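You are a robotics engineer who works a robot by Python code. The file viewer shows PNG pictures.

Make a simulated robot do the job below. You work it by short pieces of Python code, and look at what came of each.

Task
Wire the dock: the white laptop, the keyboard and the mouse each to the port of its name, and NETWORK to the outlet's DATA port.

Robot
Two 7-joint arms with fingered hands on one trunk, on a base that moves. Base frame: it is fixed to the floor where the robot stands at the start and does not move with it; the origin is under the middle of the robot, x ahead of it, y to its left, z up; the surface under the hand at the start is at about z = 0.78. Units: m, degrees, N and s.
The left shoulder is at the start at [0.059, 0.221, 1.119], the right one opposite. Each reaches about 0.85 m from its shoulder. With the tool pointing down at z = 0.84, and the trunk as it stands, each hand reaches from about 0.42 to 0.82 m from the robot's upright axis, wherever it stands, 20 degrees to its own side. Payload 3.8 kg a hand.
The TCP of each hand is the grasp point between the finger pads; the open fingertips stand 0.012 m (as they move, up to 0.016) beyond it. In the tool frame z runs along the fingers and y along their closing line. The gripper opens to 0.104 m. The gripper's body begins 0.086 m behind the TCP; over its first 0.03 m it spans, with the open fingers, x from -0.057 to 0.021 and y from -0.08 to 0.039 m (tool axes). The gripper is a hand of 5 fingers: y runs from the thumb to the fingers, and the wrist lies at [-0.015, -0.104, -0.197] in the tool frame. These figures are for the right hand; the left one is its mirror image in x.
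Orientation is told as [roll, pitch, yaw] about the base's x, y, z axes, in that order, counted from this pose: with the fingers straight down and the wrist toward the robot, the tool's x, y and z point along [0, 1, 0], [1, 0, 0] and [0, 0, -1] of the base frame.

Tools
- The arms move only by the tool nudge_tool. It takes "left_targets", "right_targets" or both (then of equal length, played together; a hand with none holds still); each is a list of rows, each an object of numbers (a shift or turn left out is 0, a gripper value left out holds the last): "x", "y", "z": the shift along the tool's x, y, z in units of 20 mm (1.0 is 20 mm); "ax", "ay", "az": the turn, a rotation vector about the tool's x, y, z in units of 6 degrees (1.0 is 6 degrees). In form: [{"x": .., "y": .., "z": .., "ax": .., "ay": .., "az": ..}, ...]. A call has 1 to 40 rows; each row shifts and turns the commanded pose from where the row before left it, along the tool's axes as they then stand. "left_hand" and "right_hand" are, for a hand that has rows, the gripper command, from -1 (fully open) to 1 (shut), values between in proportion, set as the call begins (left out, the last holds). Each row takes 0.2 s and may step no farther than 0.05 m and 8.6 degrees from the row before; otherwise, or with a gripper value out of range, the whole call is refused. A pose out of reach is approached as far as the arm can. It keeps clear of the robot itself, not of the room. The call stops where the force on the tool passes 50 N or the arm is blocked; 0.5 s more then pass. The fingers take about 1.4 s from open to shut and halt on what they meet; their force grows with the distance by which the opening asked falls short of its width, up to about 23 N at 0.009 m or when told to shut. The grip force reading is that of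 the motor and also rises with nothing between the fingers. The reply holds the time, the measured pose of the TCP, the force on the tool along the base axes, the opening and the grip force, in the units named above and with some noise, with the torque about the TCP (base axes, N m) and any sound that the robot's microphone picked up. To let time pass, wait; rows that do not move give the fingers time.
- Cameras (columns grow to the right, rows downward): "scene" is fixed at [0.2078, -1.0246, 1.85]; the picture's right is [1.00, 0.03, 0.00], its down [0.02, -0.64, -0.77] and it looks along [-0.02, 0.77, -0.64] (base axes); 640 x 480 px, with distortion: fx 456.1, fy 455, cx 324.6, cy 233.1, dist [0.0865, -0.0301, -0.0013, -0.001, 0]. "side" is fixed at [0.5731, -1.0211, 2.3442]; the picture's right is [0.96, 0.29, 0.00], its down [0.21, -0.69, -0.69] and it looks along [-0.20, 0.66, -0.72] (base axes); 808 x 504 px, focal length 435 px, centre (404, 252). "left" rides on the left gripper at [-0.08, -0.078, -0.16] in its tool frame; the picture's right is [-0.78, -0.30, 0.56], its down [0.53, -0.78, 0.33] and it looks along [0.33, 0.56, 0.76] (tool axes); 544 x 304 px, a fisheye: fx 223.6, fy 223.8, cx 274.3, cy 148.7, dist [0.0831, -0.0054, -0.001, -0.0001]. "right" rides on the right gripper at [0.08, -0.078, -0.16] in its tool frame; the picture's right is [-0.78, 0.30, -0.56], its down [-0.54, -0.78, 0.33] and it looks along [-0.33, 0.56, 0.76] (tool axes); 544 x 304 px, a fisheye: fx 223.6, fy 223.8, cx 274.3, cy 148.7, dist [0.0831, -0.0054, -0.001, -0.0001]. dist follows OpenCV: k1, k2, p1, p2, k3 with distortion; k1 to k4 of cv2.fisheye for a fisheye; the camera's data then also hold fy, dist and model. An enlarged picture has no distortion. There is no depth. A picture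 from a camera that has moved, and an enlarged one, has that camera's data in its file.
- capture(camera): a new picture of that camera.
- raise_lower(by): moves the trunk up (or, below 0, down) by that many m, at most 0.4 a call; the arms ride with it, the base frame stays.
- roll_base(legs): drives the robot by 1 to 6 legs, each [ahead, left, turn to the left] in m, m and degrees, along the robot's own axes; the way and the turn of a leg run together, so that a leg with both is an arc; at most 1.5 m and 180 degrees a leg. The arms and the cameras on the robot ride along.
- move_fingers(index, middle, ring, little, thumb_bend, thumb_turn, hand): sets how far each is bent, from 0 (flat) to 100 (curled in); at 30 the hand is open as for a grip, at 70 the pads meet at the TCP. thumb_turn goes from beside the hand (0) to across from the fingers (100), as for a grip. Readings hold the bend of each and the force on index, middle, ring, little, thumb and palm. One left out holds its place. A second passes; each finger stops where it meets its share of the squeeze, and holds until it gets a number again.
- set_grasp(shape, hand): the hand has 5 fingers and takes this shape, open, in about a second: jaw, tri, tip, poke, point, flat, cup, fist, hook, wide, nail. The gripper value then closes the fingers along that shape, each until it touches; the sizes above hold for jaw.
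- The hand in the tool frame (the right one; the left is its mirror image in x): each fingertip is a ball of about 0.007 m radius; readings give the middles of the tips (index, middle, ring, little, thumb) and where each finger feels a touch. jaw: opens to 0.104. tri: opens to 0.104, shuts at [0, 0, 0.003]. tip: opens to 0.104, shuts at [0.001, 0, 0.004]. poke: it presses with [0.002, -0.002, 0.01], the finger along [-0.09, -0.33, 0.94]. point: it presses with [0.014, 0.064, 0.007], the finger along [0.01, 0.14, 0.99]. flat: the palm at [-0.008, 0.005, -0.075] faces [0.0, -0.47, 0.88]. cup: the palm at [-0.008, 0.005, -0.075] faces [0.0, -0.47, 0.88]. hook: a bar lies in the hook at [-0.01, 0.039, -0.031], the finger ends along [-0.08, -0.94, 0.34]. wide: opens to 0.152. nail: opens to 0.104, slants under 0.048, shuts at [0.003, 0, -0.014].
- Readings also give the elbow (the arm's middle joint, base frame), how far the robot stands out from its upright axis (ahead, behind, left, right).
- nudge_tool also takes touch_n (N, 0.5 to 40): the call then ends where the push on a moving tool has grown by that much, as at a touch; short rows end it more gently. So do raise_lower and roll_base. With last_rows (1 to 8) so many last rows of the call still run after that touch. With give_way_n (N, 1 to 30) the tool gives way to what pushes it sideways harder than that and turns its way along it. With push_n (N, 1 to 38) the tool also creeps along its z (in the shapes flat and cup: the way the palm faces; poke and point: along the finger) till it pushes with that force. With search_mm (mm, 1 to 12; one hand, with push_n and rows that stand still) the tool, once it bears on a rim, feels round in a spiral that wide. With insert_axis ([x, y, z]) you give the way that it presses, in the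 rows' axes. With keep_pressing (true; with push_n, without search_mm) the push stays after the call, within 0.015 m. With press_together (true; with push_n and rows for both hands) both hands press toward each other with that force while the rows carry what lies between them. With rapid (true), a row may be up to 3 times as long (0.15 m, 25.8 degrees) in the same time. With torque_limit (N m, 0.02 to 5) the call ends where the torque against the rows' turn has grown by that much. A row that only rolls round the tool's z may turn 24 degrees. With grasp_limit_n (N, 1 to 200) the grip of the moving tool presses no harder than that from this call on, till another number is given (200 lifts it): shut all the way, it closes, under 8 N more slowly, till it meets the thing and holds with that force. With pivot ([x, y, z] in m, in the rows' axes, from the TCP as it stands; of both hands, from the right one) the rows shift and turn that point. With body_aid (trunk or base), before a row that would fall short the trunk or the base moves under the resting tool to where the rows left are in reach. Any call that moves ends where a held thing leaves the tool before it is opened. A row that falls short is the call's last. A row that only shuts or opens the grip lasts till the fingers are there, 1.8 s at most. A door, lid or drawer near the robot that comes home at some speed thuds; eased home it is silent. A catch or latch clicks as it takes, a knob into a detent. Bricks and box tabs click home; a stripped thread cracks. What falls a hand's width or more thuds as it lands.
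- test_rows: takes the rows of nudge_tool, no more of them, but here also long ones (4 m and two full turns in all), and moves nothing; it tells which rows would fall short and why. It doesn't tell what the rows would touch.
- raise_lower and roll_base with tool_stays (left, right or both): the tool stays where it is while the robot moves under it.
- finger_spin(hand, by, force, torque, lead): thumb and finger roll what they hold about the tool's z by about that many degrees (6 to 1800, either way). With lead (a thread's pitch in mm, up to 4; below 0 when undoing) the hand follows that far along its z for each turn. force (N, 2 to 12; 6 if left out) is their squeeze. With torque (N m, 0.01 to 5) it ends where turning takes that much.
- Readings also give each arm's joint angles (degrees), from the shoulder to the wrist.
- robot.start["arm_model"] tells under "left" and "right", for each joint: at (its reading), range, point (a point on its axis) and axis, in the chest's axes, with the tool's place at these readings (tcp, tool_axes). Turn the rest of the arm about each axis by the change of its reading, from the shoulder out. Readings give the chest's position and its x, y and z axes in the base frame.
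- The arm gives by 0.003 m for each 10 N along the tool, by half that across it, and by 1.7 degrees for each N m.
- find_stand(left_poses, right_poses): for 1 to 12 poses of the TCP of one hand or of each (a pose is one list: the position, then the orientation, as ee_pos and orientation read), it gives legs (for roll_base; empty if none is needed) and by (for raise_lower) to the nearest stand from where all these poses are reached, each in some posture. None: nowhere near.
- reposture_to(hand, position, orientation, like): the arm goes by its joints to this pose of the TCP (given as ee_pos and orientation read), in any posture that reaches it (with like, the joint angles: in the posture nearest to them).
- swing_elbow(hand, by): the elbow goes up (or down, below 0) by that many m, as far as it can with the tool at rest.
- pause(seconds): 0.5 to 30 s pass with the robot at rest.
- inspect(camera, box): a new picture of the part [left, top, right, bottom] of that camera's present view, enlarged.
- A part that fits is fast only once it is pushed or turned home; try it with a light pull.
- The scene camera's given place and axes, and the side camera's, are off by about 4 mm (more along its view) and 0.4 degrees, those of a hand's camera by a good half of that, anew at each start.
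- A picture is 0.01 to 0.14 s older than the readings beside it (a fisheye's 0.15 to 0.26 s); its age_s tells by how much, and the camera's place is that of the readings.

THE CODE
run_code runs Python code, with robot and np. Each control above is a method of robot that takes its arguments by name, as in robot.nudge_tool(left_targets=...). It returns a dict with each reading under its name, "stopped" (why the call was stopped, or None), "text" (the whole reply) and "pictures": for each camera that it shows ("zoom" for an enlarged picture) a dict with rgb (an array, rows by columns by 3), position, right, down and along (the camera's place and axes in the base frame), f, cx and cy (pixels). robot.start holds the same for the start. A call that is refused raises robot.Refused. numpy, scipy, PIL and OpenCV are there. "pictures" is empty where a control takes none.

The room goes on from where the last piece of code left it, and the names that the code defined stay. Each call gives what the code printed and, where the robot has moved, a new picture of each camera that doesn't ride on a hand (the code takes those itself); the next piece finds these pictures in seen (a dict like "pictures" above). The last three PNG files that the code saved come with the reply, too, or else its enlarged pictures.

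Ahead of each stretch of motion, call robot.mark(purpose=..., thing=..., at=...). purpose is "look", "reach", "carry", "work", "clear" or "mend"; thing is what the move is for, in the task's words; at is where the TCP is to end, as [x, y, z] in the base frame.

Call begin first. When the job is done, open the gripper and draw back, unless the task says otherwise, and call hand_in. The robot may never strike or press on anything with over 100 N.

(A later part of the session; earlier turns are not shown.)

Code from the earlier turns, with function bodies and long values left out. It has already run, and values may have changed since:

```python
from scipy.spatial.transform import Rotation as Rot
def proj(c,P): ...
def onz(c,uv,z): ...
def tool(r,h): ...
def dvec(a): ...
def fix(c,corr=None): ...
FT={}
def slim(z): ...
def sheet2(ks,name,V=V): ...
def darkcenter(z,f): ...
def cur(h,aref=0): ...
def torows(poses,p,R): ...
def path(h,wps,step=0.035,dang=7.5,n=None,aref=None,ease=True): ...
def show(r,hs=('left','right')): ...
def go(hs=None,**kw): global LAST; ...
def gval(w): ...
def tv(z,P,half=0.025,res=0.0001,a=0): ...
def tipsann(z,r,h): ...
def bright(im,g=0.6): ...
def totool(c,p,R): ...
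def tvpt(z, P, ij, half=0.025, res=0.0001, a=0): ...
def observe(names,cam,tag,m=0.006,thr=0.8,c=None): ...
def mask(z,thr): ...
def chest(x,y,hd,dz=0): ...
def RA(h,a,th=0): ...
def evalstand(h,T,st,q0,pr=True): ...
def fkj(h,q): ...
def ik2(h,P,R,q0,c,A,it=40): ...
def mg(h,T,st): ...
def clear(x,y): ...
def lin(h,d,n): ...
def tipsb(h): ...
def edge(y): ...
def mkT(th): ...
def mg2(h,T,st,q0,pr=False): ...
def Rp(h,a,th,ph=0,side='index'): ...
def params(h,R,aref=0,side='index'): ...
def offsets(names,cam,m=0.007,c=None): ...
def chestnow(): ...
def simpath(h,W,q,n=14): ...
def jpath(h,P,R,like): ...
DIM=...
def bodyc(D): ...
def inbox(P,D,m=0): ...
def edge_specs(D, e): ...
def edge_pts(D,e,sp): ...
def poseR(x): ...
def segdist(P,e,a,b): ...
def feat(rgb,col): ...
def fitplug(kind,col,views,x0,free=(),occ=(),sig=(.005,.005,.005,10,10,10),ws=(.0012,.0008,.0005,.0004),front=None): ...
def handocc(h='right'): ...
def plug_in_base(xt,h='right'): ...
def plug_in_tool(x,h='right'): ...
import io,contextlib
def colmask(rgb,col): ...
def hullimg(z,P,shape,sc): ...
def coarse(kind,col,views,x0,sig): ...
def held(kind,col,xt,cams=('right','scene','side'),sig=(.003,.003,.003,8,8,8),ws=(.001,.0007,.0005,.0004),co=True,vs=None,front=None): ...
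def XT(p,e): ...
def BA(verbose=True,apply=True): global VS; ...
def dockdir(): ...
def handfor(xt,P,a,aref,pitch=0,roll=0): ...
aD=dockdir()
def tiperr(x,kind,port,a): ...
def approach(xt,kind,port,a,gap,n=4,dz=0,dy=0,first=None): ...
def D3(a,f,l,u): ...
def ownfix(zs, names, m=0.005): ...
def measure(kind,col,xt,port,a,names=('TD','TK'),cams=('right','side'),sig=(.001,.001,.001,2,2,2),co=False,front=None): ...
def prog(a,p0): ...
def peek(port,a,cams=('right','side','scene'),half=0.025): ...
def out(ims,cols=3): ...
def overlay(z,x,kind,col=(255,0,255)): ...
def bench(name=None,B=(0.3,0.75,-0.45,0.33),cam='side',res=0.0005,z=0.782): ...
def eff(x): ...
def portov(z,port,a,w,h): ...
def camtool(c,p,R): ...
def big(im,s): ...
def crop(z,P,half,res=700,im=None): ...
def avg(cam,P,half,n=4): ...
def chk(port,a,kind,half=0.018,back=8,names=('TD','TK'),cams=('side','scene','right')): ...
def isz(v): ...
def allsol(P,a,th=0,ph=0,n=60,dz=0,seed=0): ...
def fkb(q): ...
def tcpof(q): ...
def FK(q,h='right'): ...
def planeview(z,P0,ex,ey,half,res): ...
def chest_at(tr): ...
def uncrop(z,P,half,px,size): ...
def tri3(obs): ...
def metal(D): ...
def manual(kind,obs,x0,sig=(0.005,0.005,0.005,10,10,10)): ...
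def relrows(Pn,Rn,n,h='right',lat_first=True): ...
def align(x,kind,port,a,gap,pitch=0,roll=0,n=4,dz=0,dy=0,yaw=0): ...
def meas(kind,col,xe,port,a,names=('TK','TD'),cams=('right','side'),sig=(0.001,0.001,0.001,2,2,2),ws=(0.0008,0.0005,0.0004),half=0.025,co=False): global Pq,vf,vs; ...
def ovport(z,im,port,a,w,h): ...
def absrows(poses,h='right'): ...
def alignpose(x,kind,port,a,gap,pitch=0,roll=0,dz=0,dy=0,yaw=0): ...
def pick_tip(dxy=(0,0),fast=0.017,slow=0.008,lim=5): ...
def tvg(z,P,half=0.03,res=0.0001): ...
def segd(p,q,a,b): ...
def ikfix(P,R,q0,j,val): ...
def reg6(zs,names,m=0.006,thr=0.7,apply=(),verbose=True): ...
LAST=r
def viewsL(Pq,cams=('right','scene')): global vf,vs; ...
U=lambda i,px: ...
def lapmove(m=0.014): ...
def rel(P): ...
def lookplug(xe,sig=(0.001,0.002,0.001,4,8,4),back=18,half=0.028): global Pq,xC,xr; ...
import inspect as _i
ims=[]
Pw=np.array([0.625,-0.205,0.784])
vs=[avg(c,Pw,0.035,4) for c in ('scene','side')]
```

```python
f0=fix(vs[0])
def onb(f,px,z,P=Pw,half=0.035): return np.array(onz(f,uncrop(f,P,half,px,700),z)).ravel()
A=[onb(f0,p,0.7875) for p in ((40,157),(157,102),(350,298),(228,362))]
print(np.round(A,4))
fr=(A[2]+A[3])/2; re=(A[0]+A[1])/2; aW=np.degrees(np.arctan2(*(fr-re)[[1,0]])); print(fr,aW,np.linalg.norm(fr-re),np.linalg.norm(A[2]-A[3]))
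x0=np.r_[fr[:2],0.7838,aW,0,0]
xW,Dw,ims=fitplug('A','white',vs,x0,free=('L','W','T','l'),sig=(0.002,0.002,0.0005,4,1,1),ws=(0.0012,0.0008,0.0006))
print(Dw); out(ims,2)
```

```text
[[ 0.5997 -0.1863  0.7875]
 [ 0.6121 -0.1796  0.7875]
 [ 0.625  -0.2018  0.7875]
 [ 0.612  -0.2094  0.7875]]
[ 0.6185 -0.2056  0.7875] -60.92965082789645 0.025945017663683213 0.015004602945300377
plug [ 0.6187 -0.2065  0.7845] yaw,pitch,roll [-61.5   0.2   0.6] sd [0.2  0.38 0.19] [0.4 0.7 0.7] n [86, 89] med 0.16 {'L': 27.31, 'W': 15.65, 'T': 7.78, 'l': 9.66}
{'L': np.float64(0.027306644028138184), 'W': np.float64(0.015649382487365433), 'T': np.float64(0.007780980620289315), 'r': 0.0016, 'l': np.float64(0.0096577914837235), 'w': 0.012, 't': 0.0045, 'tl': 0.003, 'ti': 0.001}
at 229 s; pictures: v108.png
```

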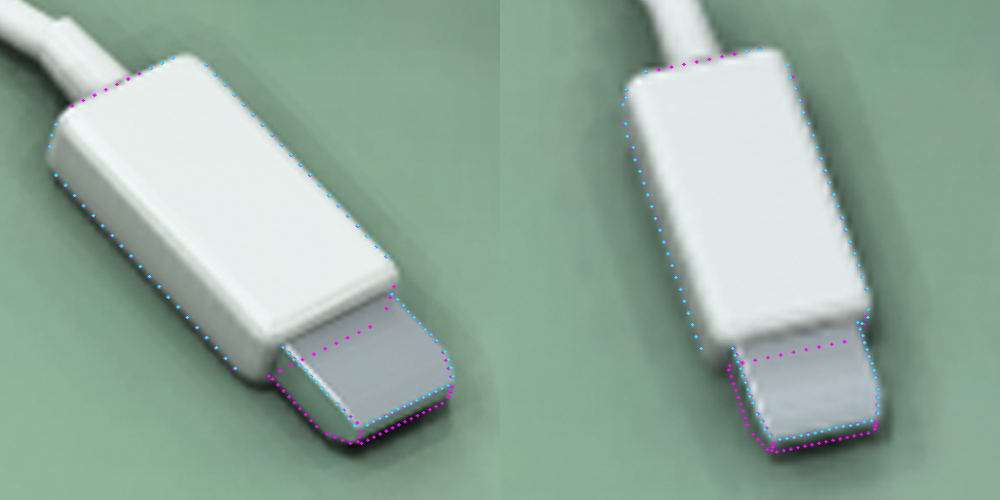

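```python
DIM['A'].update(L=0.0273,W=0.0157,T=0.0078,l=0.010)
from PIL import Image, ImageDraw
def gridim(cam,half=0.085,zc=-0.05,xs=0.0):
    p,R=tool(LAST,'right'); Pc=p+R@np.array([0,0,zc]); z=avg(cam,Pc,half,2); f=fix(z)
    im=Image.fromarray(np.array(z['rgb']).astype(np.uint8)).convert('RGB'); S=2; im=im.resize((im.width*S,im.height*S),Image.LANCZOS); d=ImageDraw.Draw(im)
    for yy in np.arange(-0.06,0.061,0.02):
        for zz in np.arange(-0.12,0.001,0.02):
            u=np.array(proj(f,p+R@np.array([xs,yy,zz]))).ravel()*S; d.ellipse([u[0]-2,u[1]-2,u[0]+2,u[1]+2],fill=(255,0,0) if abs(yy)>1e-6 else (255,255,0))
    return im
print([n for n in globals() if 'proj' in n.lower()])
im=gridim('scene'); im.save('g1.png'); print(im.size)
im=gridim('side'); im.save('g2.png')
print({k:np.round(v['P'],4) for k,v in FT.items()})
```

```text
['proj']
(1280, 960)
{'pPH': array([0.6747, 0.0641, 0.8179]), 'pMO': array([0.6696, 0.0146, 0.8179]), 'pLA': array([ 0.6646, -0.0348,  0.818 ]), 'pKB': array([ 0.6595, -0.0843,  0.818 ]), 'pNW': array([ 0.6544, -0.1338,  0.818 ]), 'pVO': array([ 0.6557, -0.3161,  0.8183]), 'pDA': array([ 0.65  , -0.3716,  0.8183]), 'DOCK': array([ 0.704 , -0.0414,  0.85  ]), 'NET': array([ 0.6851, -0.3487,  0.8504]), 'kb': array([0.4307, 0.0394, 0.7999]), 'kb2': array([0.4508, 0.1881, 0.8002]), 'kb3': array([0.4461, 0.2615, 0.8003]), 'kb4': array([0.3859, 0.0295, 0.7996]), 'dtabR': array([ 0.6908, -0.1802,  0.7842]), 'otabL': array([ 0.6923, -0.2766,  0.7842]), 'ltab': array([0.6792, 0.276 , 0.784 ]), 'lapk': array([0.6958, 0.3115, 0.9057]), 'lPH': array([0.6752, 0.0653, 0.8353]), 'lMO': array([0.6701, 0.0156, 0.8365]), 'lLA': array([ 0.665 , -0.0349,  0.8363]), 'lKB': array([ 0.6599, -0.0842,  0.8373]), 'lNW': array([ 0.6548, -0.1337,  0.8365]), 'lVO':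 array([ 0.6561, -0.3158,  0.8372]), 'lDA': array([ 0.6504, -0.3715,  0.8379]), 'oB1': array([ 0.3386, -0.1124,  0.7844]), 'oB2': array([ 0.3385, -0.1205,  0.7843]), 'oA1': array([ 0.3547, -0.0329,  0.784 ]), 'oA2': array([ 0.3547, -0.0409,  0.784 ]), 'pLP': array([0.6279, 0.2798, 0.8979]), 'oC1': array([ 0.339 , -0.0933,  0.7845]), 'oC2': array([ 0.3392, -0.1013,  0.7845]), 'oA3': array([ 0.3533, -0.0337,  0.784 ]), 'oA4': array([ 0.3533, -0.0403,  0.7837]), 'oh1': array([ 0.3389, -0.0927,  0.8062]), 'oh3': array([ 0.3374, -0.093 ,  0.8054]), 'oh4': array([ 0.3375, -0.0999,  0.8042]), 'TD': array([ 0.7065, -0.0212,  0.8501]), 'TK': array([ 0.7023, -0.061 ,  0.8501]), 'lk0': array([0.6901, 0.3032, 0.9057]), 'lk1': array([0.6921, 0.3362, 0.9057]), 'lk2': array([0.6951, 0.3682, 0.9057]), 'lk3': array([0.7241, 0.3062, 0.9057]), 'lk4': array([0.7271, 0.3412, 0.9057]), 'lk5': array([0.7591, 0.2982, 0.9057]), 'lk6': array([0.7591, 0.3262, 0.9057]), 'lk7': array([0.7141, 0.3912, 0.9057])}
at 229 s; pictures: g1.png, g2.png
```

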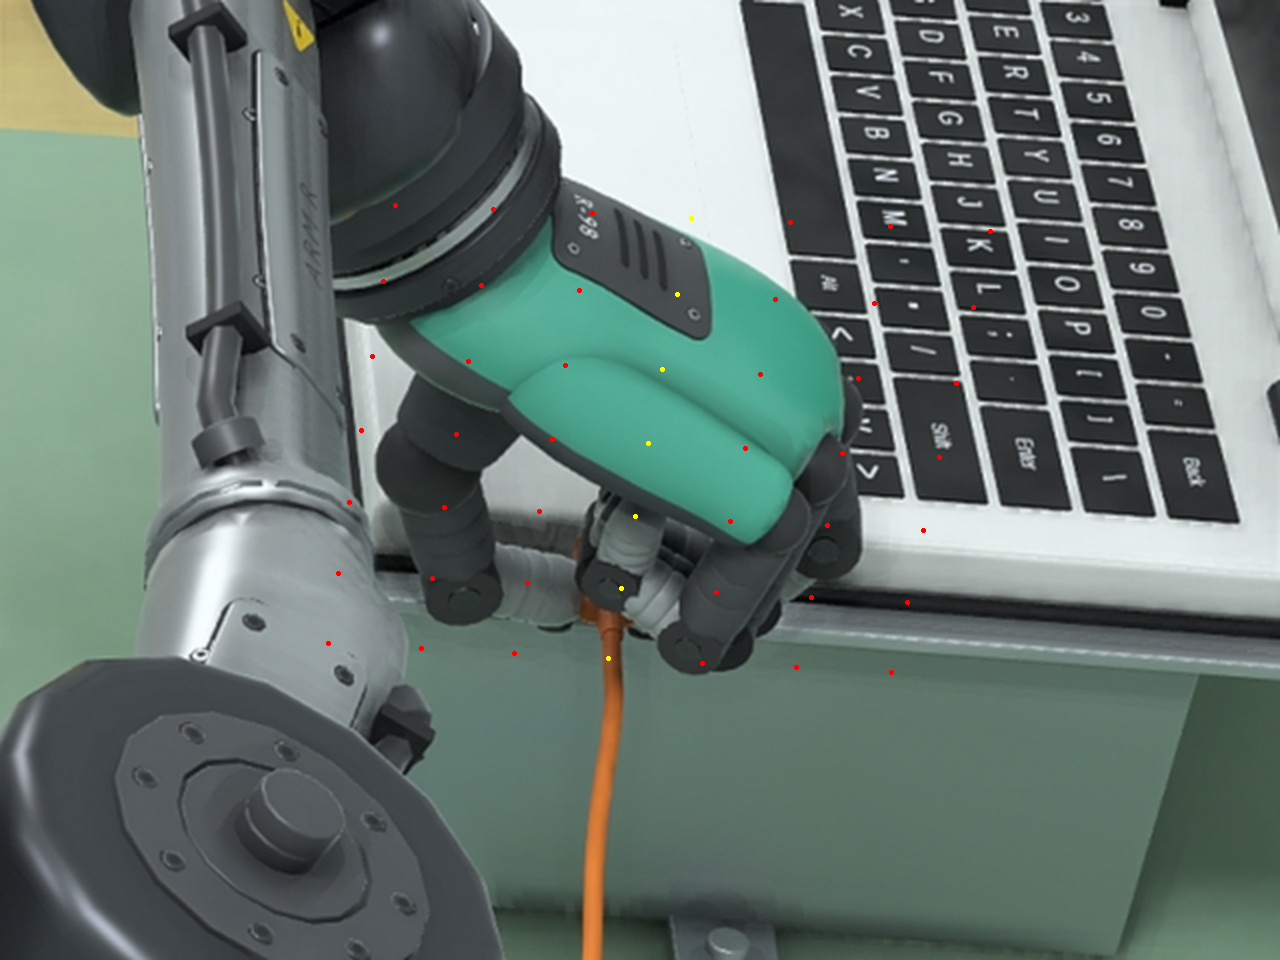

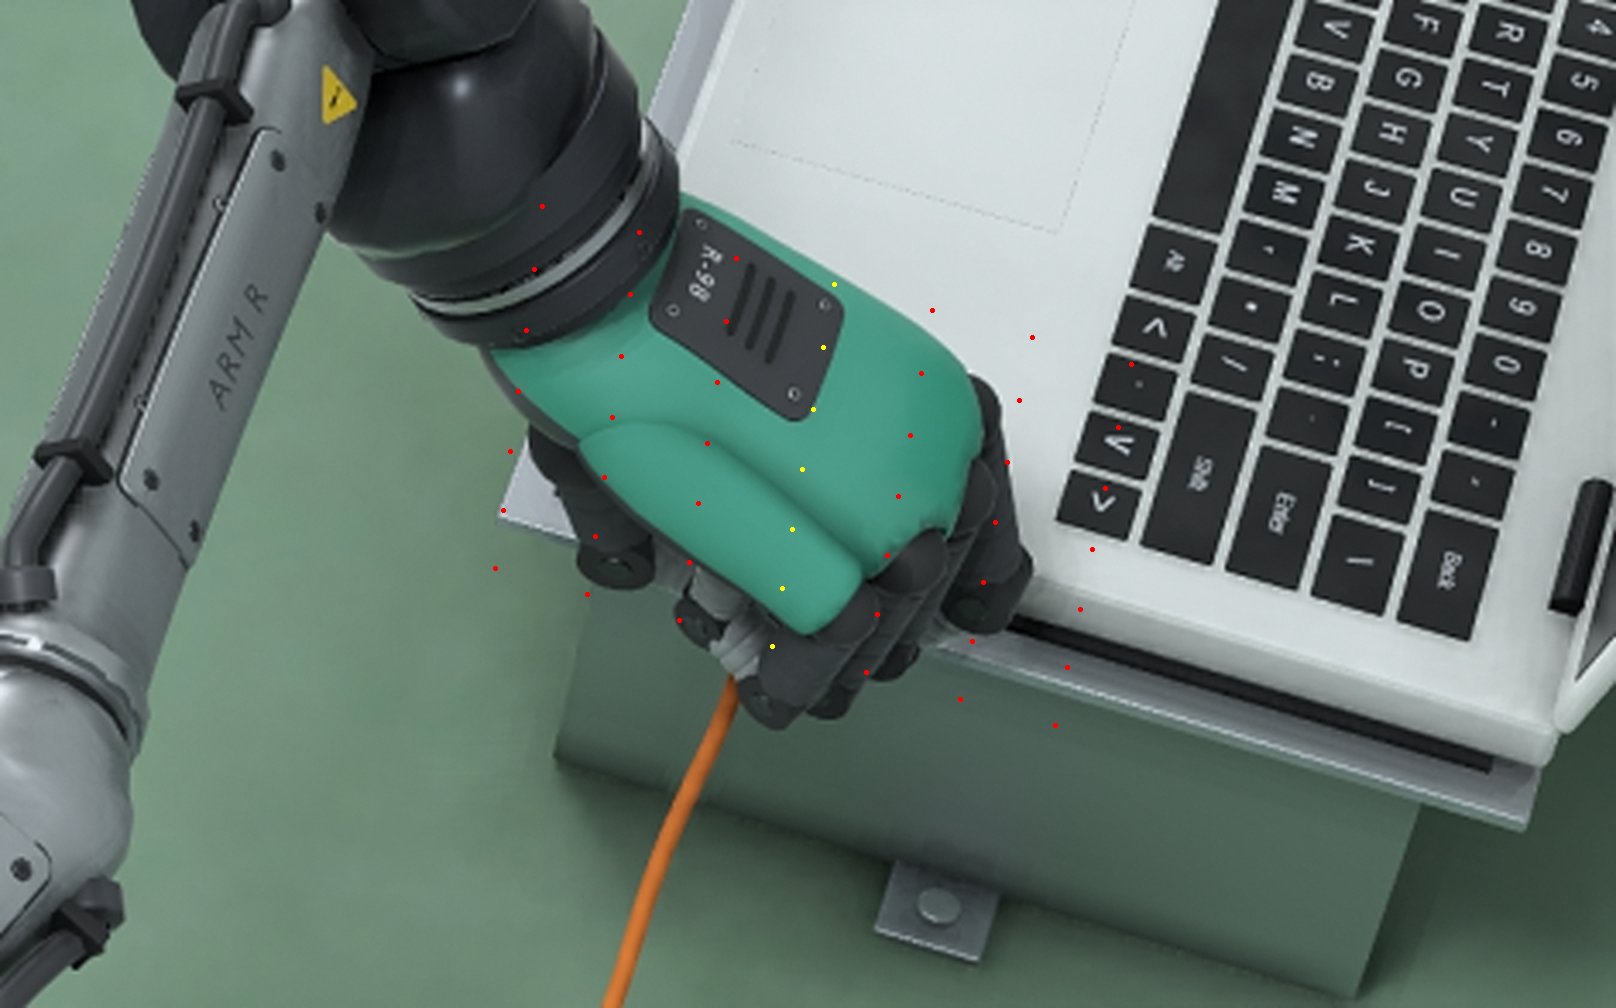

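```python
aW=xW[3]+360; gW=xW[:3]-np.r_[dvec(aW)[:2],0]*0.020; print(gW,aW)
c0=cur('right',84); print(c0)
wps=[[c0[0]-0.002,c0[1]-0.012,0.93,84,6,-2],[0.57,0.15,0.98,125,8,0],[0.53,0.02,0.98,185,10,0],[0.55,-0.12,0.95,250,14,0],[gW[0]-0.008,gW[1]-0.004,0.87,aW,18,0],[gW[0]-0.003,gW[1]-0.002,0.82,aW,18,0]]
rows=path('right',wps,aref=84); print(len(rows))
t=robot.test_rows(right_targets=rows); print(t['text'])
```

```text
[ 0.6091 -0.1889  0.7845] 298.5301753316568
[ 0.6288  0.2608  0.8819 83.4     3.6    -2.4   ]
34
every row is in reach
right fingertips at the last pose, as now bent (base frame): [[0.596, -0.195, 0.834], [0.594, -0.167, 0.874], [0.587, -0.15, 0.876], [0.583, -0.138, 0.876], [0.616, -0.184, 0.836]]
at 229 s; pictures: scene, side
```

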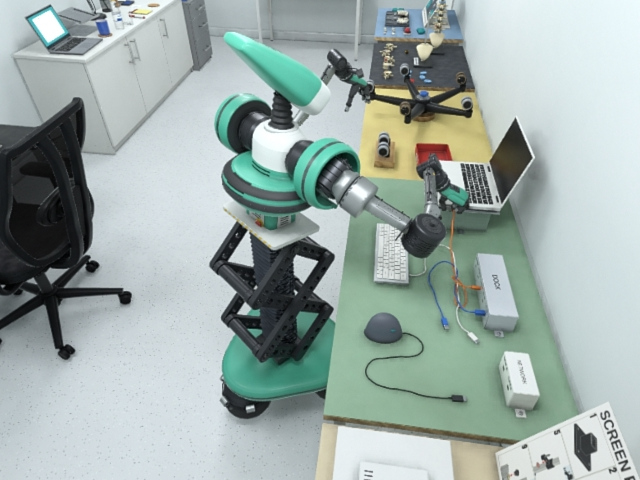

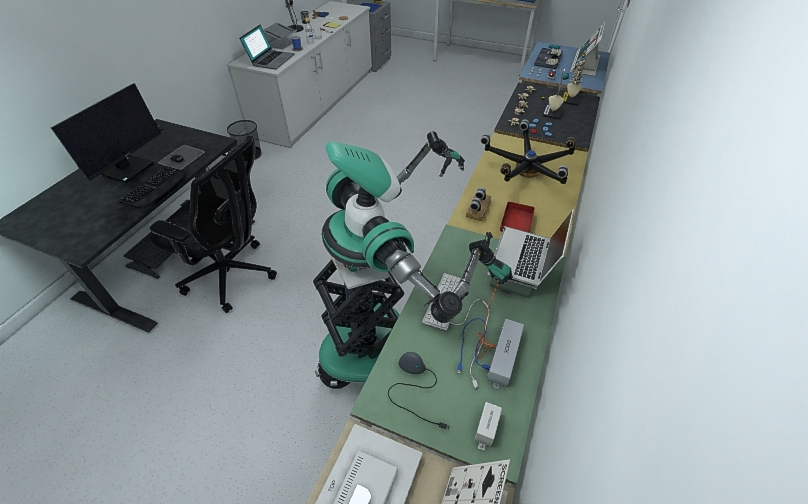

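```python
aK=aD+360
pKB=FT['pKB']['P']; pMO=FT['pMO']['P']; pDA=FT['pDA']['P']
W=[c0]+wps+[[gW[0],gW[1],0.792,aW,18,0],[0.59,-0.15,0.87,330,18,0],list(pKB+D3(aK,-20,0,3))+[aK,18,0],[0.58,-0.2,0.92,aK,18,0],[0.52,-0.385,0.792,360,18,0],[0.53,-0.2,0.9,aK,18,0],list(pMO+D3(aK,-20,0,3))+[aK,18,0],[0.56,-0.05,0.92,320,18,0],[0.54,-0.15,0.792,275,18,0],[0.56,-0.25,0.86,320,18,0],list(pDA+D3(aK,-20,0,3))+[aK,18,0]]
poses=[(np.array(w[:3]),Rp('right',*w[3:6])) for w in W[1:]]
p,R=tool(LAST,'right')
t=robot.test_rows(right_targets=torows(poses,p,R)); print(t['text'])
try:
    print(simpath('right',np.array(W,float),np.array(LAST['right_joint angles'])))
except Exception as e: print('ERR',e)
print([ (j['range']) for j in robot.start['arm_model']['right']['joints']] if 'joints' in robot.start['arm_model']['right'] else robot.start['arm_model']['right'].keys())
```

```text
right hand would fall short: row 8, 9, 10, 11, 12, 13, 16, 17 (row 8: joint 7 at its end (1 is at the shoulder); short by 0.052 m and 18.0 degrees; another posture of the arm reaches the last pose; with body_aid the robot looks for a place from which the rows are in reach)
right fingertips at the last pose, as now bent (base frame): [[0.627, -0.379, 0.836], [0.601, -0.365, 0.876], [0.584, -0.361, 0.877], [0.572, -0.358, 0.877], [0.628, -0.357, 0.838]]
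[ 0.627  0.249  0.93  84.     6.    -2.   ] [ 60.  75. -58. 120.  41. -87.  94.] 0.0 [ 0.46 -0.1   1.12]
[  0.57   0.15   0.98 125.     8.     0.  ] [ 63. 117. -62. 133.  83. -42.  38.] 0.0 [ 0.33 -0.22  1.24]
[  0.53   0.02   0.98 185.    10.     0.  ] [ 91. 120. -86. 111. 130. -79. -62.] 0.0 [ 0.3  -0.24  1.18]
[  0.55  -0.12   0.95 250.    14.     0.  ] [  60.  109.  -70.   89.  119. -110. -130.] 0.0 [ 0.37 -0.2   1.22]
[  0.601  -0.193   0.87  298.53   18.      0.   ] [  27.  107.  -57.   90.   93.  -93. -172.] 0.0 [ 0.4  -0.17  1.23]
[  0.606  -0.191   0.82  298.53   18.      0.   ] [  20.  100.  -53.   85.   91.  -90. -171.] 0.0 [ 0.41 -0.17  1.2 ]
[  0.609  -0.189   0.792 298.53   18.      0.   ] [  16.   95.  -50.   81.   89.  -89. -171.] 0.0 [ 0.42 -0.16  1.18]
[  0.59  -0.15   0.87 330.    18.     0.  ] [   8.  121.  -49.  113.   85.  -73. -172.] 0.0333 [ 0.4  -0.14  1.3 ]
[  0.64   -0.082   0.821 354.15   18.      0.   ] [ -30.  133.  -27.  110.   82.  -50. -172.] 0.0278 [ 0.46 -0.03  1.3 ]
[  0.58  -0.2    0.92 354.15  18.     0.  ] [ -15.  147.  -61.  125.   82.  -26. -172.] 0.1189 [ 0.4  -0.03  1.38]
[  0.52   -0.385   0.792 360.     18.      0.   ] [ -14.  117.  -85.  100.    3.  -20. -126.] 0.0 [ 0.42 -0.13  1.27]
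[  0.53  -0.2    0.9  354.15  18.     0.  ] [ -16.  147.  -64.  134.   60.  -25. -162.] 0.0868 [ 0.4  -0.02  1.38]
[  0.65    0.017   0.821 354.15   18.      0.   ] [ -39.  130.   -4.  105.   85.  -66. -172.] 0.0244 [ 0.47 -0.02  1.28]
[  0.56  -0.05   0.92 320.    18.     0.  ] [   4.  120.  -28.  118.   98.  -91. -163.] 0.0 [ 0.41 -0.13  1.3 ]
[  0.54   -0.15    0.792 275.     18.      0.   ] [   7.  101.  -47.   89.  109.  -85. -150.] 0.0 [ 0.42 -0.16  1.2 ]
[  0.56  -0.25   0.86 320.    18.     0.  ] [  16.  124.  -68.  107.   88.  -65. -172.] 0.0581 [ 0.37 -0.16  1.31]
[  0.63   -0.37    0.821 354.15   18.      0.   ] [ -53.  128.  -61.   86.   74.    2. -169.] 0.0 [ 0.48 -0.04  1.24]
[ -52.7808  128.0761  -61.1763   85.7961   73.759     1.8199 -169.0128]
dict_keys(['at', 'range', 'point', 'axis', 'slides', 'tcp', 'tool_axes'])
at 229 s; pictures: scene, side
```

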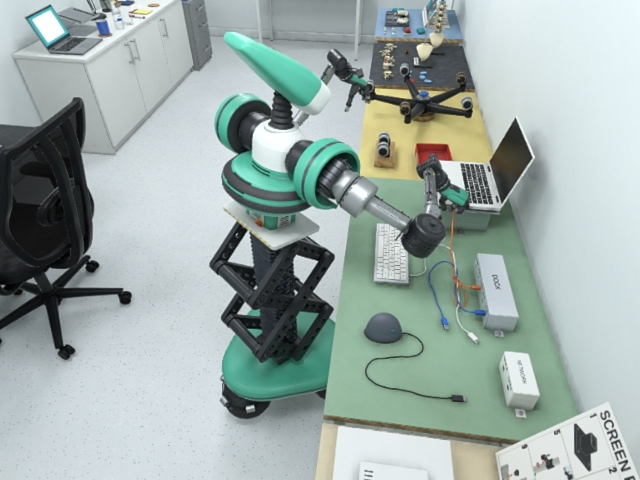

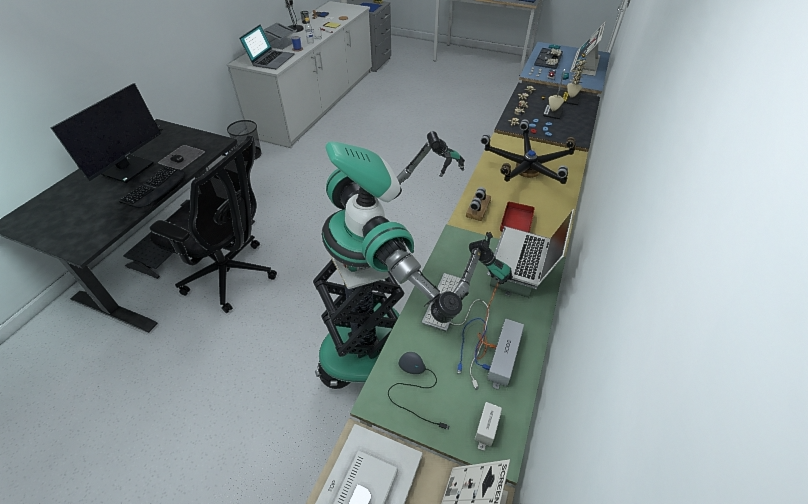

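```python
am=robot.start['arm_model']['right']; print(np.array(am['range']))
PO={'white':[gW[0],gW[1],0.792,aW,18,0],'KB':list(pKB+D3(aK,-20,0,3))+[aK,18,0],'black':[0.52,-0.385,0.792,360,18,0],'MO':list(pMO+D3(aK,-20,0,3))+[aK,18,0],'blue':[0.54,-0.15,0.792,275,18,0],'DA':list(pDA+D3(aK,-20,0,3))+[aK,18,0]}
for k,w in PO.items():
    print(k); s=allsol(np.array(w[:3]),w[3],w[4],0,n=40)
    if s is not None:
        for q in s: print(q)
```

```text
04499), array([  70.5197,   84.1206,  -89.4218,  105.4647, -124.9068,   98.6017,   -7.8957]), array([ 0.4411, -0.1337,  1.1416]))
(np.float64(16.398819827664482), array([  70.5269,   84.1206,  -89.4295,  105.4647, -124.9062,   98.6012,   -7.8953]), array([ 0.4411, -0.1337,  1.1416]))
(np.float64(16.41061096385897), array([  70.6826,   84.1208,  -89.5949,  105.4647, -124.8924,   98.5894,   -7.887 ]), array([ 0.4411, -0.1337,  1.1417]))
(np.float64(8.646829635138678), array([110.3666, -14.3532, 132.3067, 105.4463,  28.2498,  24.2379, -70.8734]), array([0.378 , 0.2716, 1.2154]))
(np.float64(8.783564163871159), array([110.5212, -14.2164, 132.4786, 105.4462,  27.7304,  24.1521, -70.4792]), array([0.3784, 0.2712, 1.2162]))
(np.float64(9.250410211892442), array([111.0414, -13.7496, 133.0576, 105.4461,  25.9462,  23.8722, -69.1191]), array([0.3798, 0.2696, 1.2186]))
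(np.float64(9.68578895314461), array([111.5162, -13.3142, 133.5871, 105.4459,  24.2679,  23.6294, -67.832 ]), array([0.3812, 0.268 , 1.2209]))
(np.float64(11.207573698855555), array([113.4846, -11.4122, 135.7924, 105.4452,  16.8031,  22.7731, -62.0305]), array([0.3868, 0.2612, 1.2302]))
(np.float64(10.704276517931334), array([113.9316, -10.9574, 136.2957, 105.445 ,  14.9946,  22.6171, -60.6099]), array([0.3881, 0.2595, 1.2323]))
blue
(np.float64(6.896945502051878), array([-47.8955,  72.1459,  33.5628,  88.8687, -97.6721, 108.1031,  32.4456]), array([ 0.3655, -0.1986,  1.1049]))
(np.float64(6.776155619989794), array([-47.6522,  72.0329,  33.4559,  88.8688, -97.8155, 108.2238,  32.4283]), array([ 0.3653, -0.1986,  1.1044]))
(np.float64(6.776155619985246), array([-47.6522,  72.0329,  33.4559,  88.8688, -97.8155, 108.2238,  32.4283]), array([ 0.3653, -0.1986,  1.1044]))
(np.float64(6.776155619978141), array([-47.6522,  72.0329,  33.4559,  88.8688, -97.8155, 108.2238,  32.4283]), array([ 0.3653, -0.1986,  1.1044]))
(np.float64(6.776155619943339), array([-47.6522,  72.0329,  33.4559,  88.8688, -97.8155, 108.2238,  32.4283]), array([ 0.3653, -0.1986,  1.1044]))
(np.float64(32.68570335776481), array([ -3.1487, 103.4891, -40.1668,  88.8721, -67.6806,  82.3143,  29.1515]), array([ 0.4254, -0.1498,  1.2125]))
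(np.float64(32.62457913538965), array([ -2.9448, 103.433 , -40.2976,  88.8721, -67.7588,  82.3754,  29.1767]), array([ 0.4252, -0.15  ,  1.2123]))
(np.float64(32.5636311292065), array([ -2.7402, 103.3773, -40.4294,  88.8722, -67.8366,  82.4364,  29.2018]), array([ 0.4251, -0.1502,  1.2121]))
(np.float64(32.46992565489829), array([ -2.4231, 103.2918, -40.6346,  88.8722, -67.9561,  82.5301,  29.2402]), array([ 0.4249, -0.1506,  1.2118]))
(np.float64(31.853126515189572), array([ -0.2569, 102.7381, -42.067 ,  88.8726, -68.7381,  83.1469,  29.4869]), array([ 0.4234, -0.1528,  1.2096]))
(np.float64(30.777106630007864), array([  3.885 , 101.811 , -44.9397,  88.8733, -70.0841,  84.2229,  29.8933]), array([ 0.4208, -0.1565,  1.2058]))
(np.float64(30.282706978759208), array([  5.9618, 101.4035, -46.4377,  88.8736, -70.6952,  84.7173,  30.0702]), array([ 0.4196, -0.1581,  1.2041]))
(np.float64(30.91725320002861), array([ 88.8667,   9.9883, 116.0827,  88.8726,  55.6048,  73.7121, -42.6604]), array([0.4608, 0.1738, 1.1153]))
(np.float64(30.916347376710746), array([ 88.8678,   9.9888, 116.0837,  88.8726,  55.6035,  73.7112, -42.6597]), array([0.4608, 0.1738, 1.1153]))
(np.float64(30.91629616361044), array([ 88.8679,   9.9888, 116.0837,  88.8726,  55.6034,  73.7112, -42.6597]), array([0.4608, 0.1738, 1.1153]))
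(np.float64(30.916292450904407), array([ 88.8679,   9.9888, 116.0837,  88.8726,  55.6034,  73.7112, -42.6597]), array([0.4608, 0.1738, 1.1153]))
(np.float64(30.916282325593713), array([ 88.8679,   9.9888, 116.0837,  88.8726,  55.6034,  73.7111, -42.6597]), array([0.4608, 0.1738, 1.1153]))
(np.float64(30.916268248513063), array([ 88.8679,   9.9888, 116.0837,  88.8726,  55.6033,  73.7111, -42.6597]), array([0.4608, 0.1738, 1.1153]))
(np.float64(30.916257557954737), array([ 88.8679,   9.9888, 116.0837,  88.8726,  55.6033,  73.7111, -42.6597]), array([0.4608, 0.1738, 1.1153]))
(np.float64(30.916251480689468), array([ 88.8679,   9.9888, 116.0837,  88.8726,  55.6033,  73.7111, -42.6597]), array([0.4608, 0.1738, 1.1153]))
(np.float64(30.916231810433047), array([ 88.8679,   9.9888, 116.0838,  88.8726,  55.6033,  73.7111, -42.6596]), array([0.4608, 0.1738, 1.1153]))
(np.float64(30.916088458274032), array([ 88.8681,   9.9889, 116.0839,  88.8726,  55.6031,  73.711 , -42.6595]), array([0.4608, 0.1738, 1.1153]))
(np.float64(30.916059921503773), array([ 88.8681,   9.9889, 116.0839,  88.8726,  55.603 ,  73.7109, -42.6595]), array([0.4608, 0.1738, 1.1153]))
(np.float64(30.908792059218854), array([ 88.8769,   9.9931, 116.0912,  88.8726,  55.5919,  73.7038, -42.6545]), array([0.4608, 0.1738, 1.1153]))
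(np.float64(30.809441403275713), array([ 88.996 ,  10.0507, 116.1906,  88.8726,  55.4393,  73.607 , -42.5851]), array([0.461 , 0.1736, 1.1159]))
DA
(np.float64(11.040493232056718), array([ -50.6451,   43.3177,   61.4282,   85.7881, -152.9595,   74.2768,  -70.5952]), array([ 0.2415, -0.2279,  1.0513]))
(np.float64(11.040493232133997), array([ -50.6451,   43.3177,   61.4282,   85.7881, -152.9595,   74.2768,  -70.5952]), array([ 0.2415, -0.2279,  1.0513]))
(np.float64(11.04049323201923), array([ -50.6451,   43.3177,   61.4282,   85.7881, -152.9595,   74.2768,  -70.5952]), array([ 0.2415, -0.2279,  1.0513]))
(np.float64(11.040493232341476), array([ -50.6451,   43.3177,   61.4282,   85.7881, -152.9595,   74.2768,  -70.5952]), array([ 0.2415, -0.2279,  1.0513]))
(np.float64(16.10166640618808), array([-49.8983, 127.1136, -61.4949,  85.7815,  -8.4932,   0.559 , -88.8954]), array([ 0.4759, -0.0476,  1.241 ]))
(np.float64(31.276126969889532), array([   9.7311,  115.7239,  -81.7025,   85.7979, -106.4824,   28.6715,  -25.8313]), array([ 0.3937, -0.1623,  1.2681]))
(np.float64(31.276356289577635), array([   9.7348,  115.7236,  -81.7043,   85.7979, -106.4834,   28.6729,  -25.8322]), array([ 0.3937, -0.1623,  1.2681]))
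(np.float64(31.276655416774133), array([   9.7395,  115.7233,  -81.7065,   85.7979, -106.4846,   28.6747,  -25.8333]), array([ 0.3937, -0.1623,  1.2681]))
(np.float64(31.278382728306852), array([   9.767 ,  115.7216,  -81.7195,   85.7979, -106.4919,   28.685 ,  -25.8397]), array([ 0.3936, -0.1624,  1.2681]))
(np.float64(31.28476320881225), array([   9.8687,  115.7152,  -81.7677,   85.7979, -106.5188,   28.7235,  -25.8634]), array([ 0.3935, -0.1625,  1.2681]))
(np.float64(31.29891062814481), array([  10.0967,  115.7011,  -81.8757,   85.7979, -106.5789,   28.8095,  -25.9166]), array([ 0.3932, -0.1628,  1.268 ]))
(np.float64(28.93475025375315), array([  43.6496,   24.8117,   98.1722,   85.7941,  133.5823,   60.9849, -143.0652]), array([0.4153, 0.0317, 0.9627]))
(np.float64(28.934750206953396), array([  43.6496,   24.8117,   98.1722,   85.7941,  133.5823,   60.9849, -143.0652]), array([0.4153, 0.0317, 0.9627]))
(np.float64(28.934750198721304), array([  43.6496,   24.8117,   98.1722,   85.7941,  133.5823,   60.9849, -143.0652]), array([0.4153, 0.0317, 0.9627]))
(np.float64(28.934750182937336), array([  43.6496,   24.8117,   98.1722,   85.7941,  133.5823,   60.9849, -143.0652]), array([0.4153, 0.0317, 0.9627]))
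(np.float64(28.51426807034788), array([130.1421,  52.8904, 118.4857,  85.7754,  -9.632 ,   0.5612, -87.7834]), array([ 0.4759, -0.0477,  1.2411]))
(np.float64(28.52776812125353), array([130.2592,  52.9287, 118.4722,  85.7755, -16.9195,   0.5783, -80.5815]), array([ 0.4758, -0.0479,  1.2413]))
(np.float64(28.567200489302238), array([130.5881,  53.0359, 118.4328,  85.7766, -34.2886,   0.6676, -63.4523]), array([ 0.4754, -0.0487,  1.2418]))
(np.float64(28.600294989162407), array([130.8499,  53.1208, 118.3997,  85.7778, -44.5351,   0.7704, -53.3961]), array([ 0.4751, -0.0493,  1.2422]))
(np.float64(28.601614673369127), array([130.8601,  53.1241, 118.3984,  85.7779, -44.8776,   0.7749, -53.0611]), array([ 0.475 , -0.0494,  1.2422]))
at 229 s; pictures: none, as the robot has not moved
```

```python
def fam(w,n=60):
    s=allsol(np.array(w[:3]),w[3],w[4],w[5] if len(w)>5 else 0,n=n); o=[]
    for m,q,e in s:
        if all(np.abs(q-q2).max()>12 for _,q2,_ in o): o.append((m,q,e))
    for m,q,e in o: print('  m%.0f'%m,np.round(q).astype(int),np.round(e,2))
    return o
print(np.array(am['range']).tolist())
hov=[gW[0]-0.012,gW[1]-0.007,0.90,aW,18,0]
print('hov'); o=fam(hov); print('KB'); fam(PO['KB']); print('MO'); fam(PO['MO'])
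r_=FK(np.array(LAST['right_joint angles'])); print(type(r_),[np.shape(x) for x in r_]); print(r_[0])
```

```text
[[-66.0, 170.0], [-23.0, 147.0], [-147.0, 147.0], [2.0, 144.0], [-164.0, 164.0], [-115.0, 115.0], [-172.0, 172.0]]
hov
  m28 [  7 119 -47  93 -73  85   5] [ 0.4  -0.14  1.29]
  m32 [ 98   9 104  93  48  66 -67] [0.46 0.18 1.16]
KB
  m15 [ -45   70   33  110 -142  100  -25] [ 0.36 -0.2   1.09]
  m34 [   1  108  -37  110 -116   75   -5] [ 0.42 -0.15  1.24]
  m16 [  26   -7   56  110  127   88 -104] [0.28 0.12 0.9 ]
  m19 [ 108   -4  127  110   55   16 -106] [0.42 0.24 1.21]
  m14 [115   1 133 110  21  10 -77] [0.43 0.21 1.24]
  m11 [119   6 136 110 -19  10 -42] [0.44 0.19 1.26]
MO
  m27 [ -39  116    5  105 -105   78    2] [ 0.47 -0.07  1.24]
  m15 [ 26  -8  41 105 122  96 -91] [0.27 0.13 0.9 ]
  m15 [  53   84  -71  105 -127  100   -9] [ 0.44 -0.14  1.13]
  m16 [  64   84  -83  105 -125   99   -8] [ 0.44 -0.13  1.14]
  m9 [110 -14 132 105  28  24 -71] [0.38 0.27 1.22]
  m11 [114 -11 136 105  15  23 -61] [0.39 0.26 1.23]
<class 'tuple'> [(3,), (3, 3), (7, 3)]
[0.6289 0.2606 0.8841]
at 229 s; pictures: none, as the robot has not moved
```

```python
q0=np.array(LAST['right_joint angles'])
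for S in ([0.615,0.235,0.95,86,6,-2],[0.58,0.17,0.96,95,6,0]):
    with contextlib.redirect_stdout(io.StringIO()):
        qs=simpath('right',np.array([c0,S],float),q0)
    print('start',S,np.round(qs))
    for qe in ([7,119,-47,93,-73,85,5],[25,110,-60,93,-80,90,7]):
        for t in np.linspace(0,1,9):
            q=qs+(np.array(qe)-qs)*t; P,R,J=FK(q); print('  ',np.round(P,2),'z',np.round(R[:,2],2),'cam',np.round(P+R@[0.08,-0.078,-0.16],2),'elb',np.round(J[3],2))
        print()
```

```text
start [0.615, 0.235, 0.95, 86, 6, -2] [ 58.  79. -54. 125.  44. -87.  93.]
   [0.62 0.23 0.95] z [ 0.04  0.1  -0.99] cam [0.54 0.3  1.11] elb [ 0.45 -0.12  1.13]
   [0.68 0.24 0.96] z [ 0.28  0.12 -0.95] cam [0.55 0.28 1.09] elb [ 0.44 -0.14  1.14]
   [0.72 0.23 0.96] z [ 0.5   0.11 -0.86] cam [0.55 0.24 1.05] elb [ 0.43 -0.15  1.16]
   [0.73 0.22 0.96] z [ 0.67  0.12 -0.74] cam [0.55 0.18 1.  ] elb [ 0.42 -0.16  1.18]
   [0.72 0.2  0.93] z [ 0.74  0.19 -0.65] cam [0.56 0.1  0.96] elb [ 0.41 -0.17  1.2 ]
   [0.69 0.15 0.89] z [ 0.71  0.26 -0.65] cam [0.58 0.   0.95] elb [ 0.4  -0.17  1.22]
   [0.66 0.06 0.85] z [ 0.58  0.26 -0.77] cam [ 0.61 -0.08  0.97] elb [ 0.4  -0.17  1.24]
   [ 0.62 -0.07  0.85] z [ 0.38  0.08 -0.92] cam [ 0.65 -0.15  1.02] elb [ 0.4  -0.16  1.27]
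   [ 0.6 -0.2  0.9] z [ 0.14 -0.27 -0.95] cam [ 0.68 -0.18  1.08] elb [ 0.4  -0.14  1.29]

   [0.62 0.23 0.95] z [ 0.04  0.1  -0.99] cam [0.54 0.3  1.11] elb [ 0.45 -0.12  1.13]
   [0.68 0.25 0.96] z [ 0.29  0.15 -0.95] cam [0.54 0.29 1.09] elb [ 0.44 -0.13  1.14]
   [0.72 0.26 0.97] z [ 0.51  0.17 -0.84] cam [0.54 0.25 1.06] elb [ 0.43 -0.15  1.15]
   [0.72 0.26 0.97] z [ 0.66  0.21 -0.72] cam [0.54 0.2  1.01] elb [ 0.42 -0.16  1.16]
   [0.71 0.24 0.94] z [ 0.72  0.29 -0.63] cam [0.55 0.12 0.96] elb [ 0.42 -0.16  1.18]
   [0.67 0.18 0.88] z [ 0.67  0.36 -0.65] cam [0.58 0.03 0.94] elb [ 0.41 -0.17  1.19]
   [0.64 0.09 0.83] z [ 0.52  0.33 -0.78] cam [ 0.61 -0.07  0.95] elb [ 0.4  -0.17  1.21]
   [ 0.6  -0.05  0.81] z [ 0.32  0.13 -0.94] cam [ 0.64 -0.14  0.98] elb [ 0.4  -0.18  1.23]
   [ 0.57 -0.19  0.86] z [ 0.08 -0.23 -0.97] cam [ 0.66 -0.19  1.03] elb [ 0.39 -0.17  1.24]

start [0.58, 0.17, 0.96, 95, 6, 0] [ 45. 105. -45. 136.  56. -65.  88.]
   [0.58 0.17 0.96] z [-0.01  0.1  -0.99] cam [0.5  0.23 1.13] elb [ 0.39 -0.18  1.23]
   [0.64 0.19 0.97] z [ 0.23  0.11 -0.97] cam [0.5  0.21 1.11] elb [ 0.39 -0.18  1.23]
   [0.68 0.2  0.98] z [ 0.45  0.12 -0.89] cam [0.5  0.18 1.08] elb [ 0.39 -0.18  1.24]
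   [0.69 0.2  0.98] z [ 0.6   0.15 -0.79] cam [0.51 0.12 1.04] elb [ 0.39 -0.18  1.25]
   [0.68 0.18 0.95] z [ 0.66  0.21 -0.72] cam [0.53 0.05 1.  ] elb [ 0.39 -0.17  1.26]
   [0.66 0.13 0.9 ] z [ 0.63  0.26 -0.74] cam [ 0.57 -0.02  0.99] elb [ 0.39 -0.16  1.27]
   [0.63 0.04 0.87] z [ 0.51  0.22 -0.83] cam [ 0.6  -0.09  1.01] elb [ 0.39 -0.16  1.28]
   [ 0.61 -0.08  0.86] z [ 0.34  0.04 -0.94] cam [ 0.64 -0.15  1.04] elb [ 0.4  -0.15  1.28]
   [ 0.6 -0.2  0.9] z [ 0.14 -0.27 -0.95] cam [ 0.68 -0.18  1.08] elb [ 0.4  -0.14  1.29]

   [0.58 0.17 0.96] z [-0.01  0.1  -0.99] cam [0.5  0.23 1.13] elb [ 0.39 -0.18  1.23]
   [0.64 0.2  0.98] z [ 0.24  0.15 -0.96] cam [0.5  0.21 1.11] elb [ 0.39 -0.18  1.23]
   [0.67 0.21 0.99] z [ 0.45  0.18 -0.88] cam [0.5  0.18 1.08] elb [ 0.39 -0.18  1.23]
   [0.68 0.22 0.98] z [ 0.59  0.23 -0.78] cam [0.51 0.13 1.04] elb [ 0.39 -0.18  1.23]
   [0.66 0.2  0.95] z [ 0.63  0.3  -0.72] cam [0.53 0.06 1.  ] elb [ 0.39 -0.18  1.23]
   [0.64 0.15 0.9 ] z [ 0.58  0.34 -0.74] cam [ 0.56 -0.01  0.98] elb [ 0.39 -0.18  1.24]
   [0.61 0.06 0.85] z [ 0.46  0.29 -0.84] cam [ 0.6  -0.09  0.98] elb [ 0.39 -0.18  1.24]
   [ 0.59 -0.07  0.83] z [ 0.28  0.1  -0.95] cam [ 0.63 -0.15  1.  ] elb [ 0.39 -0.18  1.24]
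   [ 0.57 -0.19  0.86] z [ 0.08 -0.23 -0.97] cam [ 0.66 -0.19  1.03] elb [ 0.39 -0.17  1.24]
at 229 s; pictures: none, as the robot has not moved
```

```python
from scipy.optimize import least_squares
S=[0.622,0.243,0.935,84,5,-2]
with contextlib.redirect_stdout(io.StringIO()):
    qs=simpath('right',np.array([c0,S],float),q0)
    qe=simpath('right',np.array([hov,[gW[0]-0.006,gW[1]-0.003,0.86,aW,18,0]],float),np.array([7,119,-47,93,-73,85,5.]))
print(np.round(qs),np.round(qe))
T=np.linspace(0,1,21)
def qp(c,t): return qs+(qe-qs)*t+c[:7]*np.sin(np.pi*t)+c[7:14]*np.sin(2*np.pi*t)+c[14:]*np.sin(3*np.pi*t)
Pe=FK(qe)[0]
def res(c):
    r=list(c*0.02*np.repeat([1,2,3],7))
    for t in T[1:-1]:
        q=qp(c,t); P,R,J=FK(q); s=t
        Pd=np.array(S[:3])*(1-s)+Pe*s+np.array([-0.02,0,0.05])*np.sin(np.pi*t)+np.array([0,0,0.015])*np.sin(np.pi*t**2)
        r+=list((P-Pd)*[12,5,20])+[max(0,q[3]-135)*0.1,max(0,q[1]-135)*0.1]
    return np.array(r)
sol=least_squares(res,np.zeros(21)); cS=sol.x
for t in np.linspace(0,1,11):
    q=qp(cS,t); P,R,J=FK(q); print('  ',np.round(P,3),'z',np.round(R[:,2],2),'cam',np.round(P+R@[0.08,-0.078,-0.16],2),'elb',np.round(J[3],2),np.round(q))
```

```text
[ 61.  76. -58. 121.  42. -89.  94.] [  0. 113. -42.  89. -76.  83.   7.]
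   [0.622 0.243 0.935] z [ 0.04  0.08 -1.  ] cam [0.55 0.32 1.1 ] elb [ 0.46 -0.1   1.12] [ 61.  76. -58. 121.  42. -89.  94.]
   [0.627 0.209 0.94 ] z [ 0.17  0.13 -0.98] cam [0.51 0.25 1.09] elb [ 0.42 -0.17  1.18] [ 56.  94. -61. 130.  36. -63.  86.]
   [0.613 0.179 0.949] z [ 0.26  0.15 -0.95] cam [0.47 0.18 1.08] elb [ 0.37 -0.2   1.23] [ 51. 110. -64. 136.  28. -37.  79.]
   [0.604 0.142 0.957] z [ 0.35  0.13 -0.93] cam [0.45 0.11 1.06] elb [ 0.33 -0.2   1.28] [ 46. 123. -65. 135.  17. -13.  71.]
   [0.602 0.095 0.959] z [ 0.42  0.08 -0.9 ] cam [0.45 0.03 1.06] elb [ 0.3  -0.19  1.32] [ 41. 131. -66. 130.   5.   8.  64.]
   [0.599 0.04  0.956] z [ 0.46  0.02 -0.89] cam [ 0.47 -0.06  1.07] elb [ 0.3  -0.18  1.34] [ 36. 135. -64. 123.  -9.  28.  55.]
   [ 0.594 -0.013  0.949] z [ 0.46 -0.03 -0.89] cam [ 0.5  -0.12  1.09] elb [ 0.31 -0.17  1.35] [ 31. 135. -61. 115. -22.  44.  46.]
   [ 0.592 -0.059  0.937] z [ 0.42 -0.07 -0.9 ] cam [ 0.55 -0.15  1.1 ] elb [ 0.34 -0.16  1.34] [ 24. 133. -57. 109. -35.  57.  37.]
   [ 0.596 -0.099  0.918] z [ 0.36 -0.11 -0.93] cam [ 0.6  -0.17  1.1 ] elb [ 0.37 -0.15  1.33] [ 17. 128. -52. 103. -49.  67.  27.]
   [ 0.602 -0.141  0.891] z [ 0.26 -0.17 -0.95] cam [ 0.65 -0.17  1.08] elb [ 0.4  -0.14  1.3 ] [  9. 121. -47.  96. -62.  76.  17.]
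   [ 0.603 -0.192  0.86 ] z [ 0.15 -0.27 -0.95] cam [ 0.68 -0.18  1.04] elb [ 0.42 -0.14  1.26] [  0. 113. -42.  89. -76.  83.   7.]
at 229 s; pictures: none, as the robot has not moved
```

```python
def flow(poses,step=0.035,dang=7.5):
    P=np.array([p for p,_ in poses]); Rs=Rot.from_matrix([R for _,R in poses])
    dl=np.maximum(np.linalg.norm(np.diff(P,axis=0),axis=1)/step,np.degrees((Rs[:-1].inv()*Rs[1:]).magnitude())/dang); L=np.r_[0,np.cumsum(dl+1e-9)]
    n=4
    def wts(n):
        w=np.ones(n); w[0]=0.5; w[-1]=0.35; w[-2]=0.75; return w
    while wts(n).sum()<L[-1]: n+=1
    w=wts(n); s=np.cumsum(w)/w.sum()*L[-1]; s[-1]=L[-1]
    from scipy.spatial.transform import Slerp
    sl=Slerp(L,Rs)
    return [(np.array([np.interp(x,L,P[:,i]) for i in range(3)]),sl(x).as_matrix()) for x in s]
hovW=np.array([gW[0]-0.002,gW[1]-0.001,0.818])
PP=[FK(qp(cS,t))[:2] for t in np.linspace(0,1,80)]
PP+= [(PP[-1][0]+(hovW-PP[-1][0])*t,Rp('right',aW,18,0)) for t in np.linspace(0.1,1,10)]
fl=flow(PP); print(len(fl))
p,R=tool(LAST,'right')
t=robot.test_rows(right_targets=torows([PP[0]]+fl+[(np.array(w[:3]),Rp('right',*w[3:6])) for w in (PO['white'],[0.59,-0.15,0.87,330,18,0],PO['KB'])],p,R)); print(t['text'])
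```

```text
34
every row is in reach
right fingertips at the last pose, as now bent (base frame): [[0.637, -0.092, 0.835], [0.612, -0.078, 0.875], [0.595, -0.074, 0.877], [0.583, -0.071, 0.877], [0.639, -0.07, 0.837]]
at 229 s; pictures: scene, side
```

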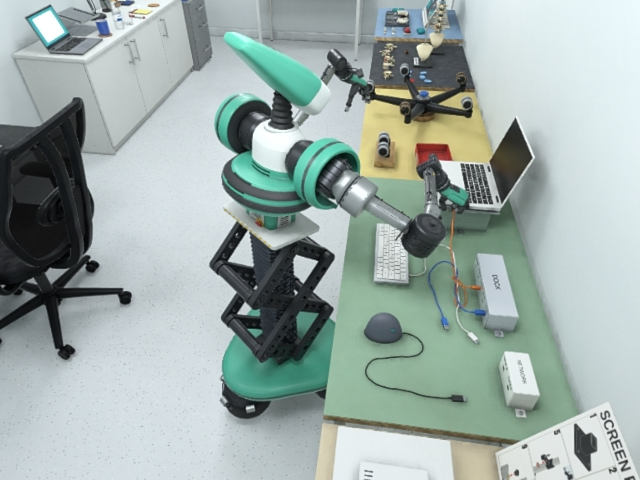

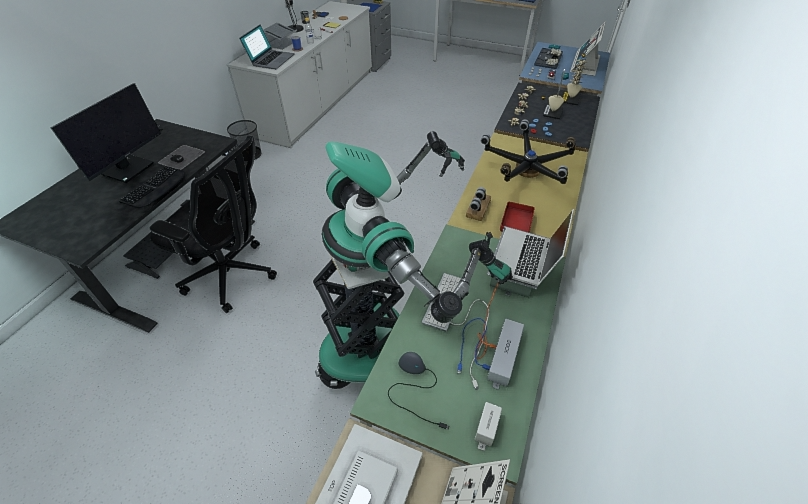

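```python
robot.mark(purpose="clear",thing="orange lead's plug in the white laptop",at=[0.622,0.243,0.935])
r=go(right_targets=[{},{},{}],right_hand=gval(0.032))
print(tipsb('right'))
```

```text
t 230.6 stopped: None
right [0.6285 0.2607 0.8836] [83.3  3.7 -2.3] F [0.2, 0.0, -0.1] T [0.01, -0.01, -0.03] open 0.0324 grip 0.1 ff [0.0, 0.0, 0.0, 0.0, 0.0, 0.1]
   q [41.6, 64.3, -42.7, 115.4, 29.6, -90.9, 90.0] tips [0.002, 0.0233, -0.0137] [0.0021, -0.024, -0.0155]
Traceback (most recent call last):
  File "code174", line 2, in <module>
    r=go(right_targets=[{},{},{}],right_hand=gval(0.032))
  File "code16", line 47, in go
    LAST=robot.nudge_tool(**kw); show(LAST,hs or [h for h in('left','right') if h+'_targets' in kw]); return LAST
                                 ~~~~^^^^^^^^^^^^^^^^^^^^^^^^^^^^^^^^^^^^^^^^^^^^^^^^^^^^^^^^^^^^^^^
  File "code16", line 42, in show
    known=set(S.keys())
              ^^^^^^
AttributeError: 'list' object has no attribute 'keys'
at 231 s; pictures: scene, side
```

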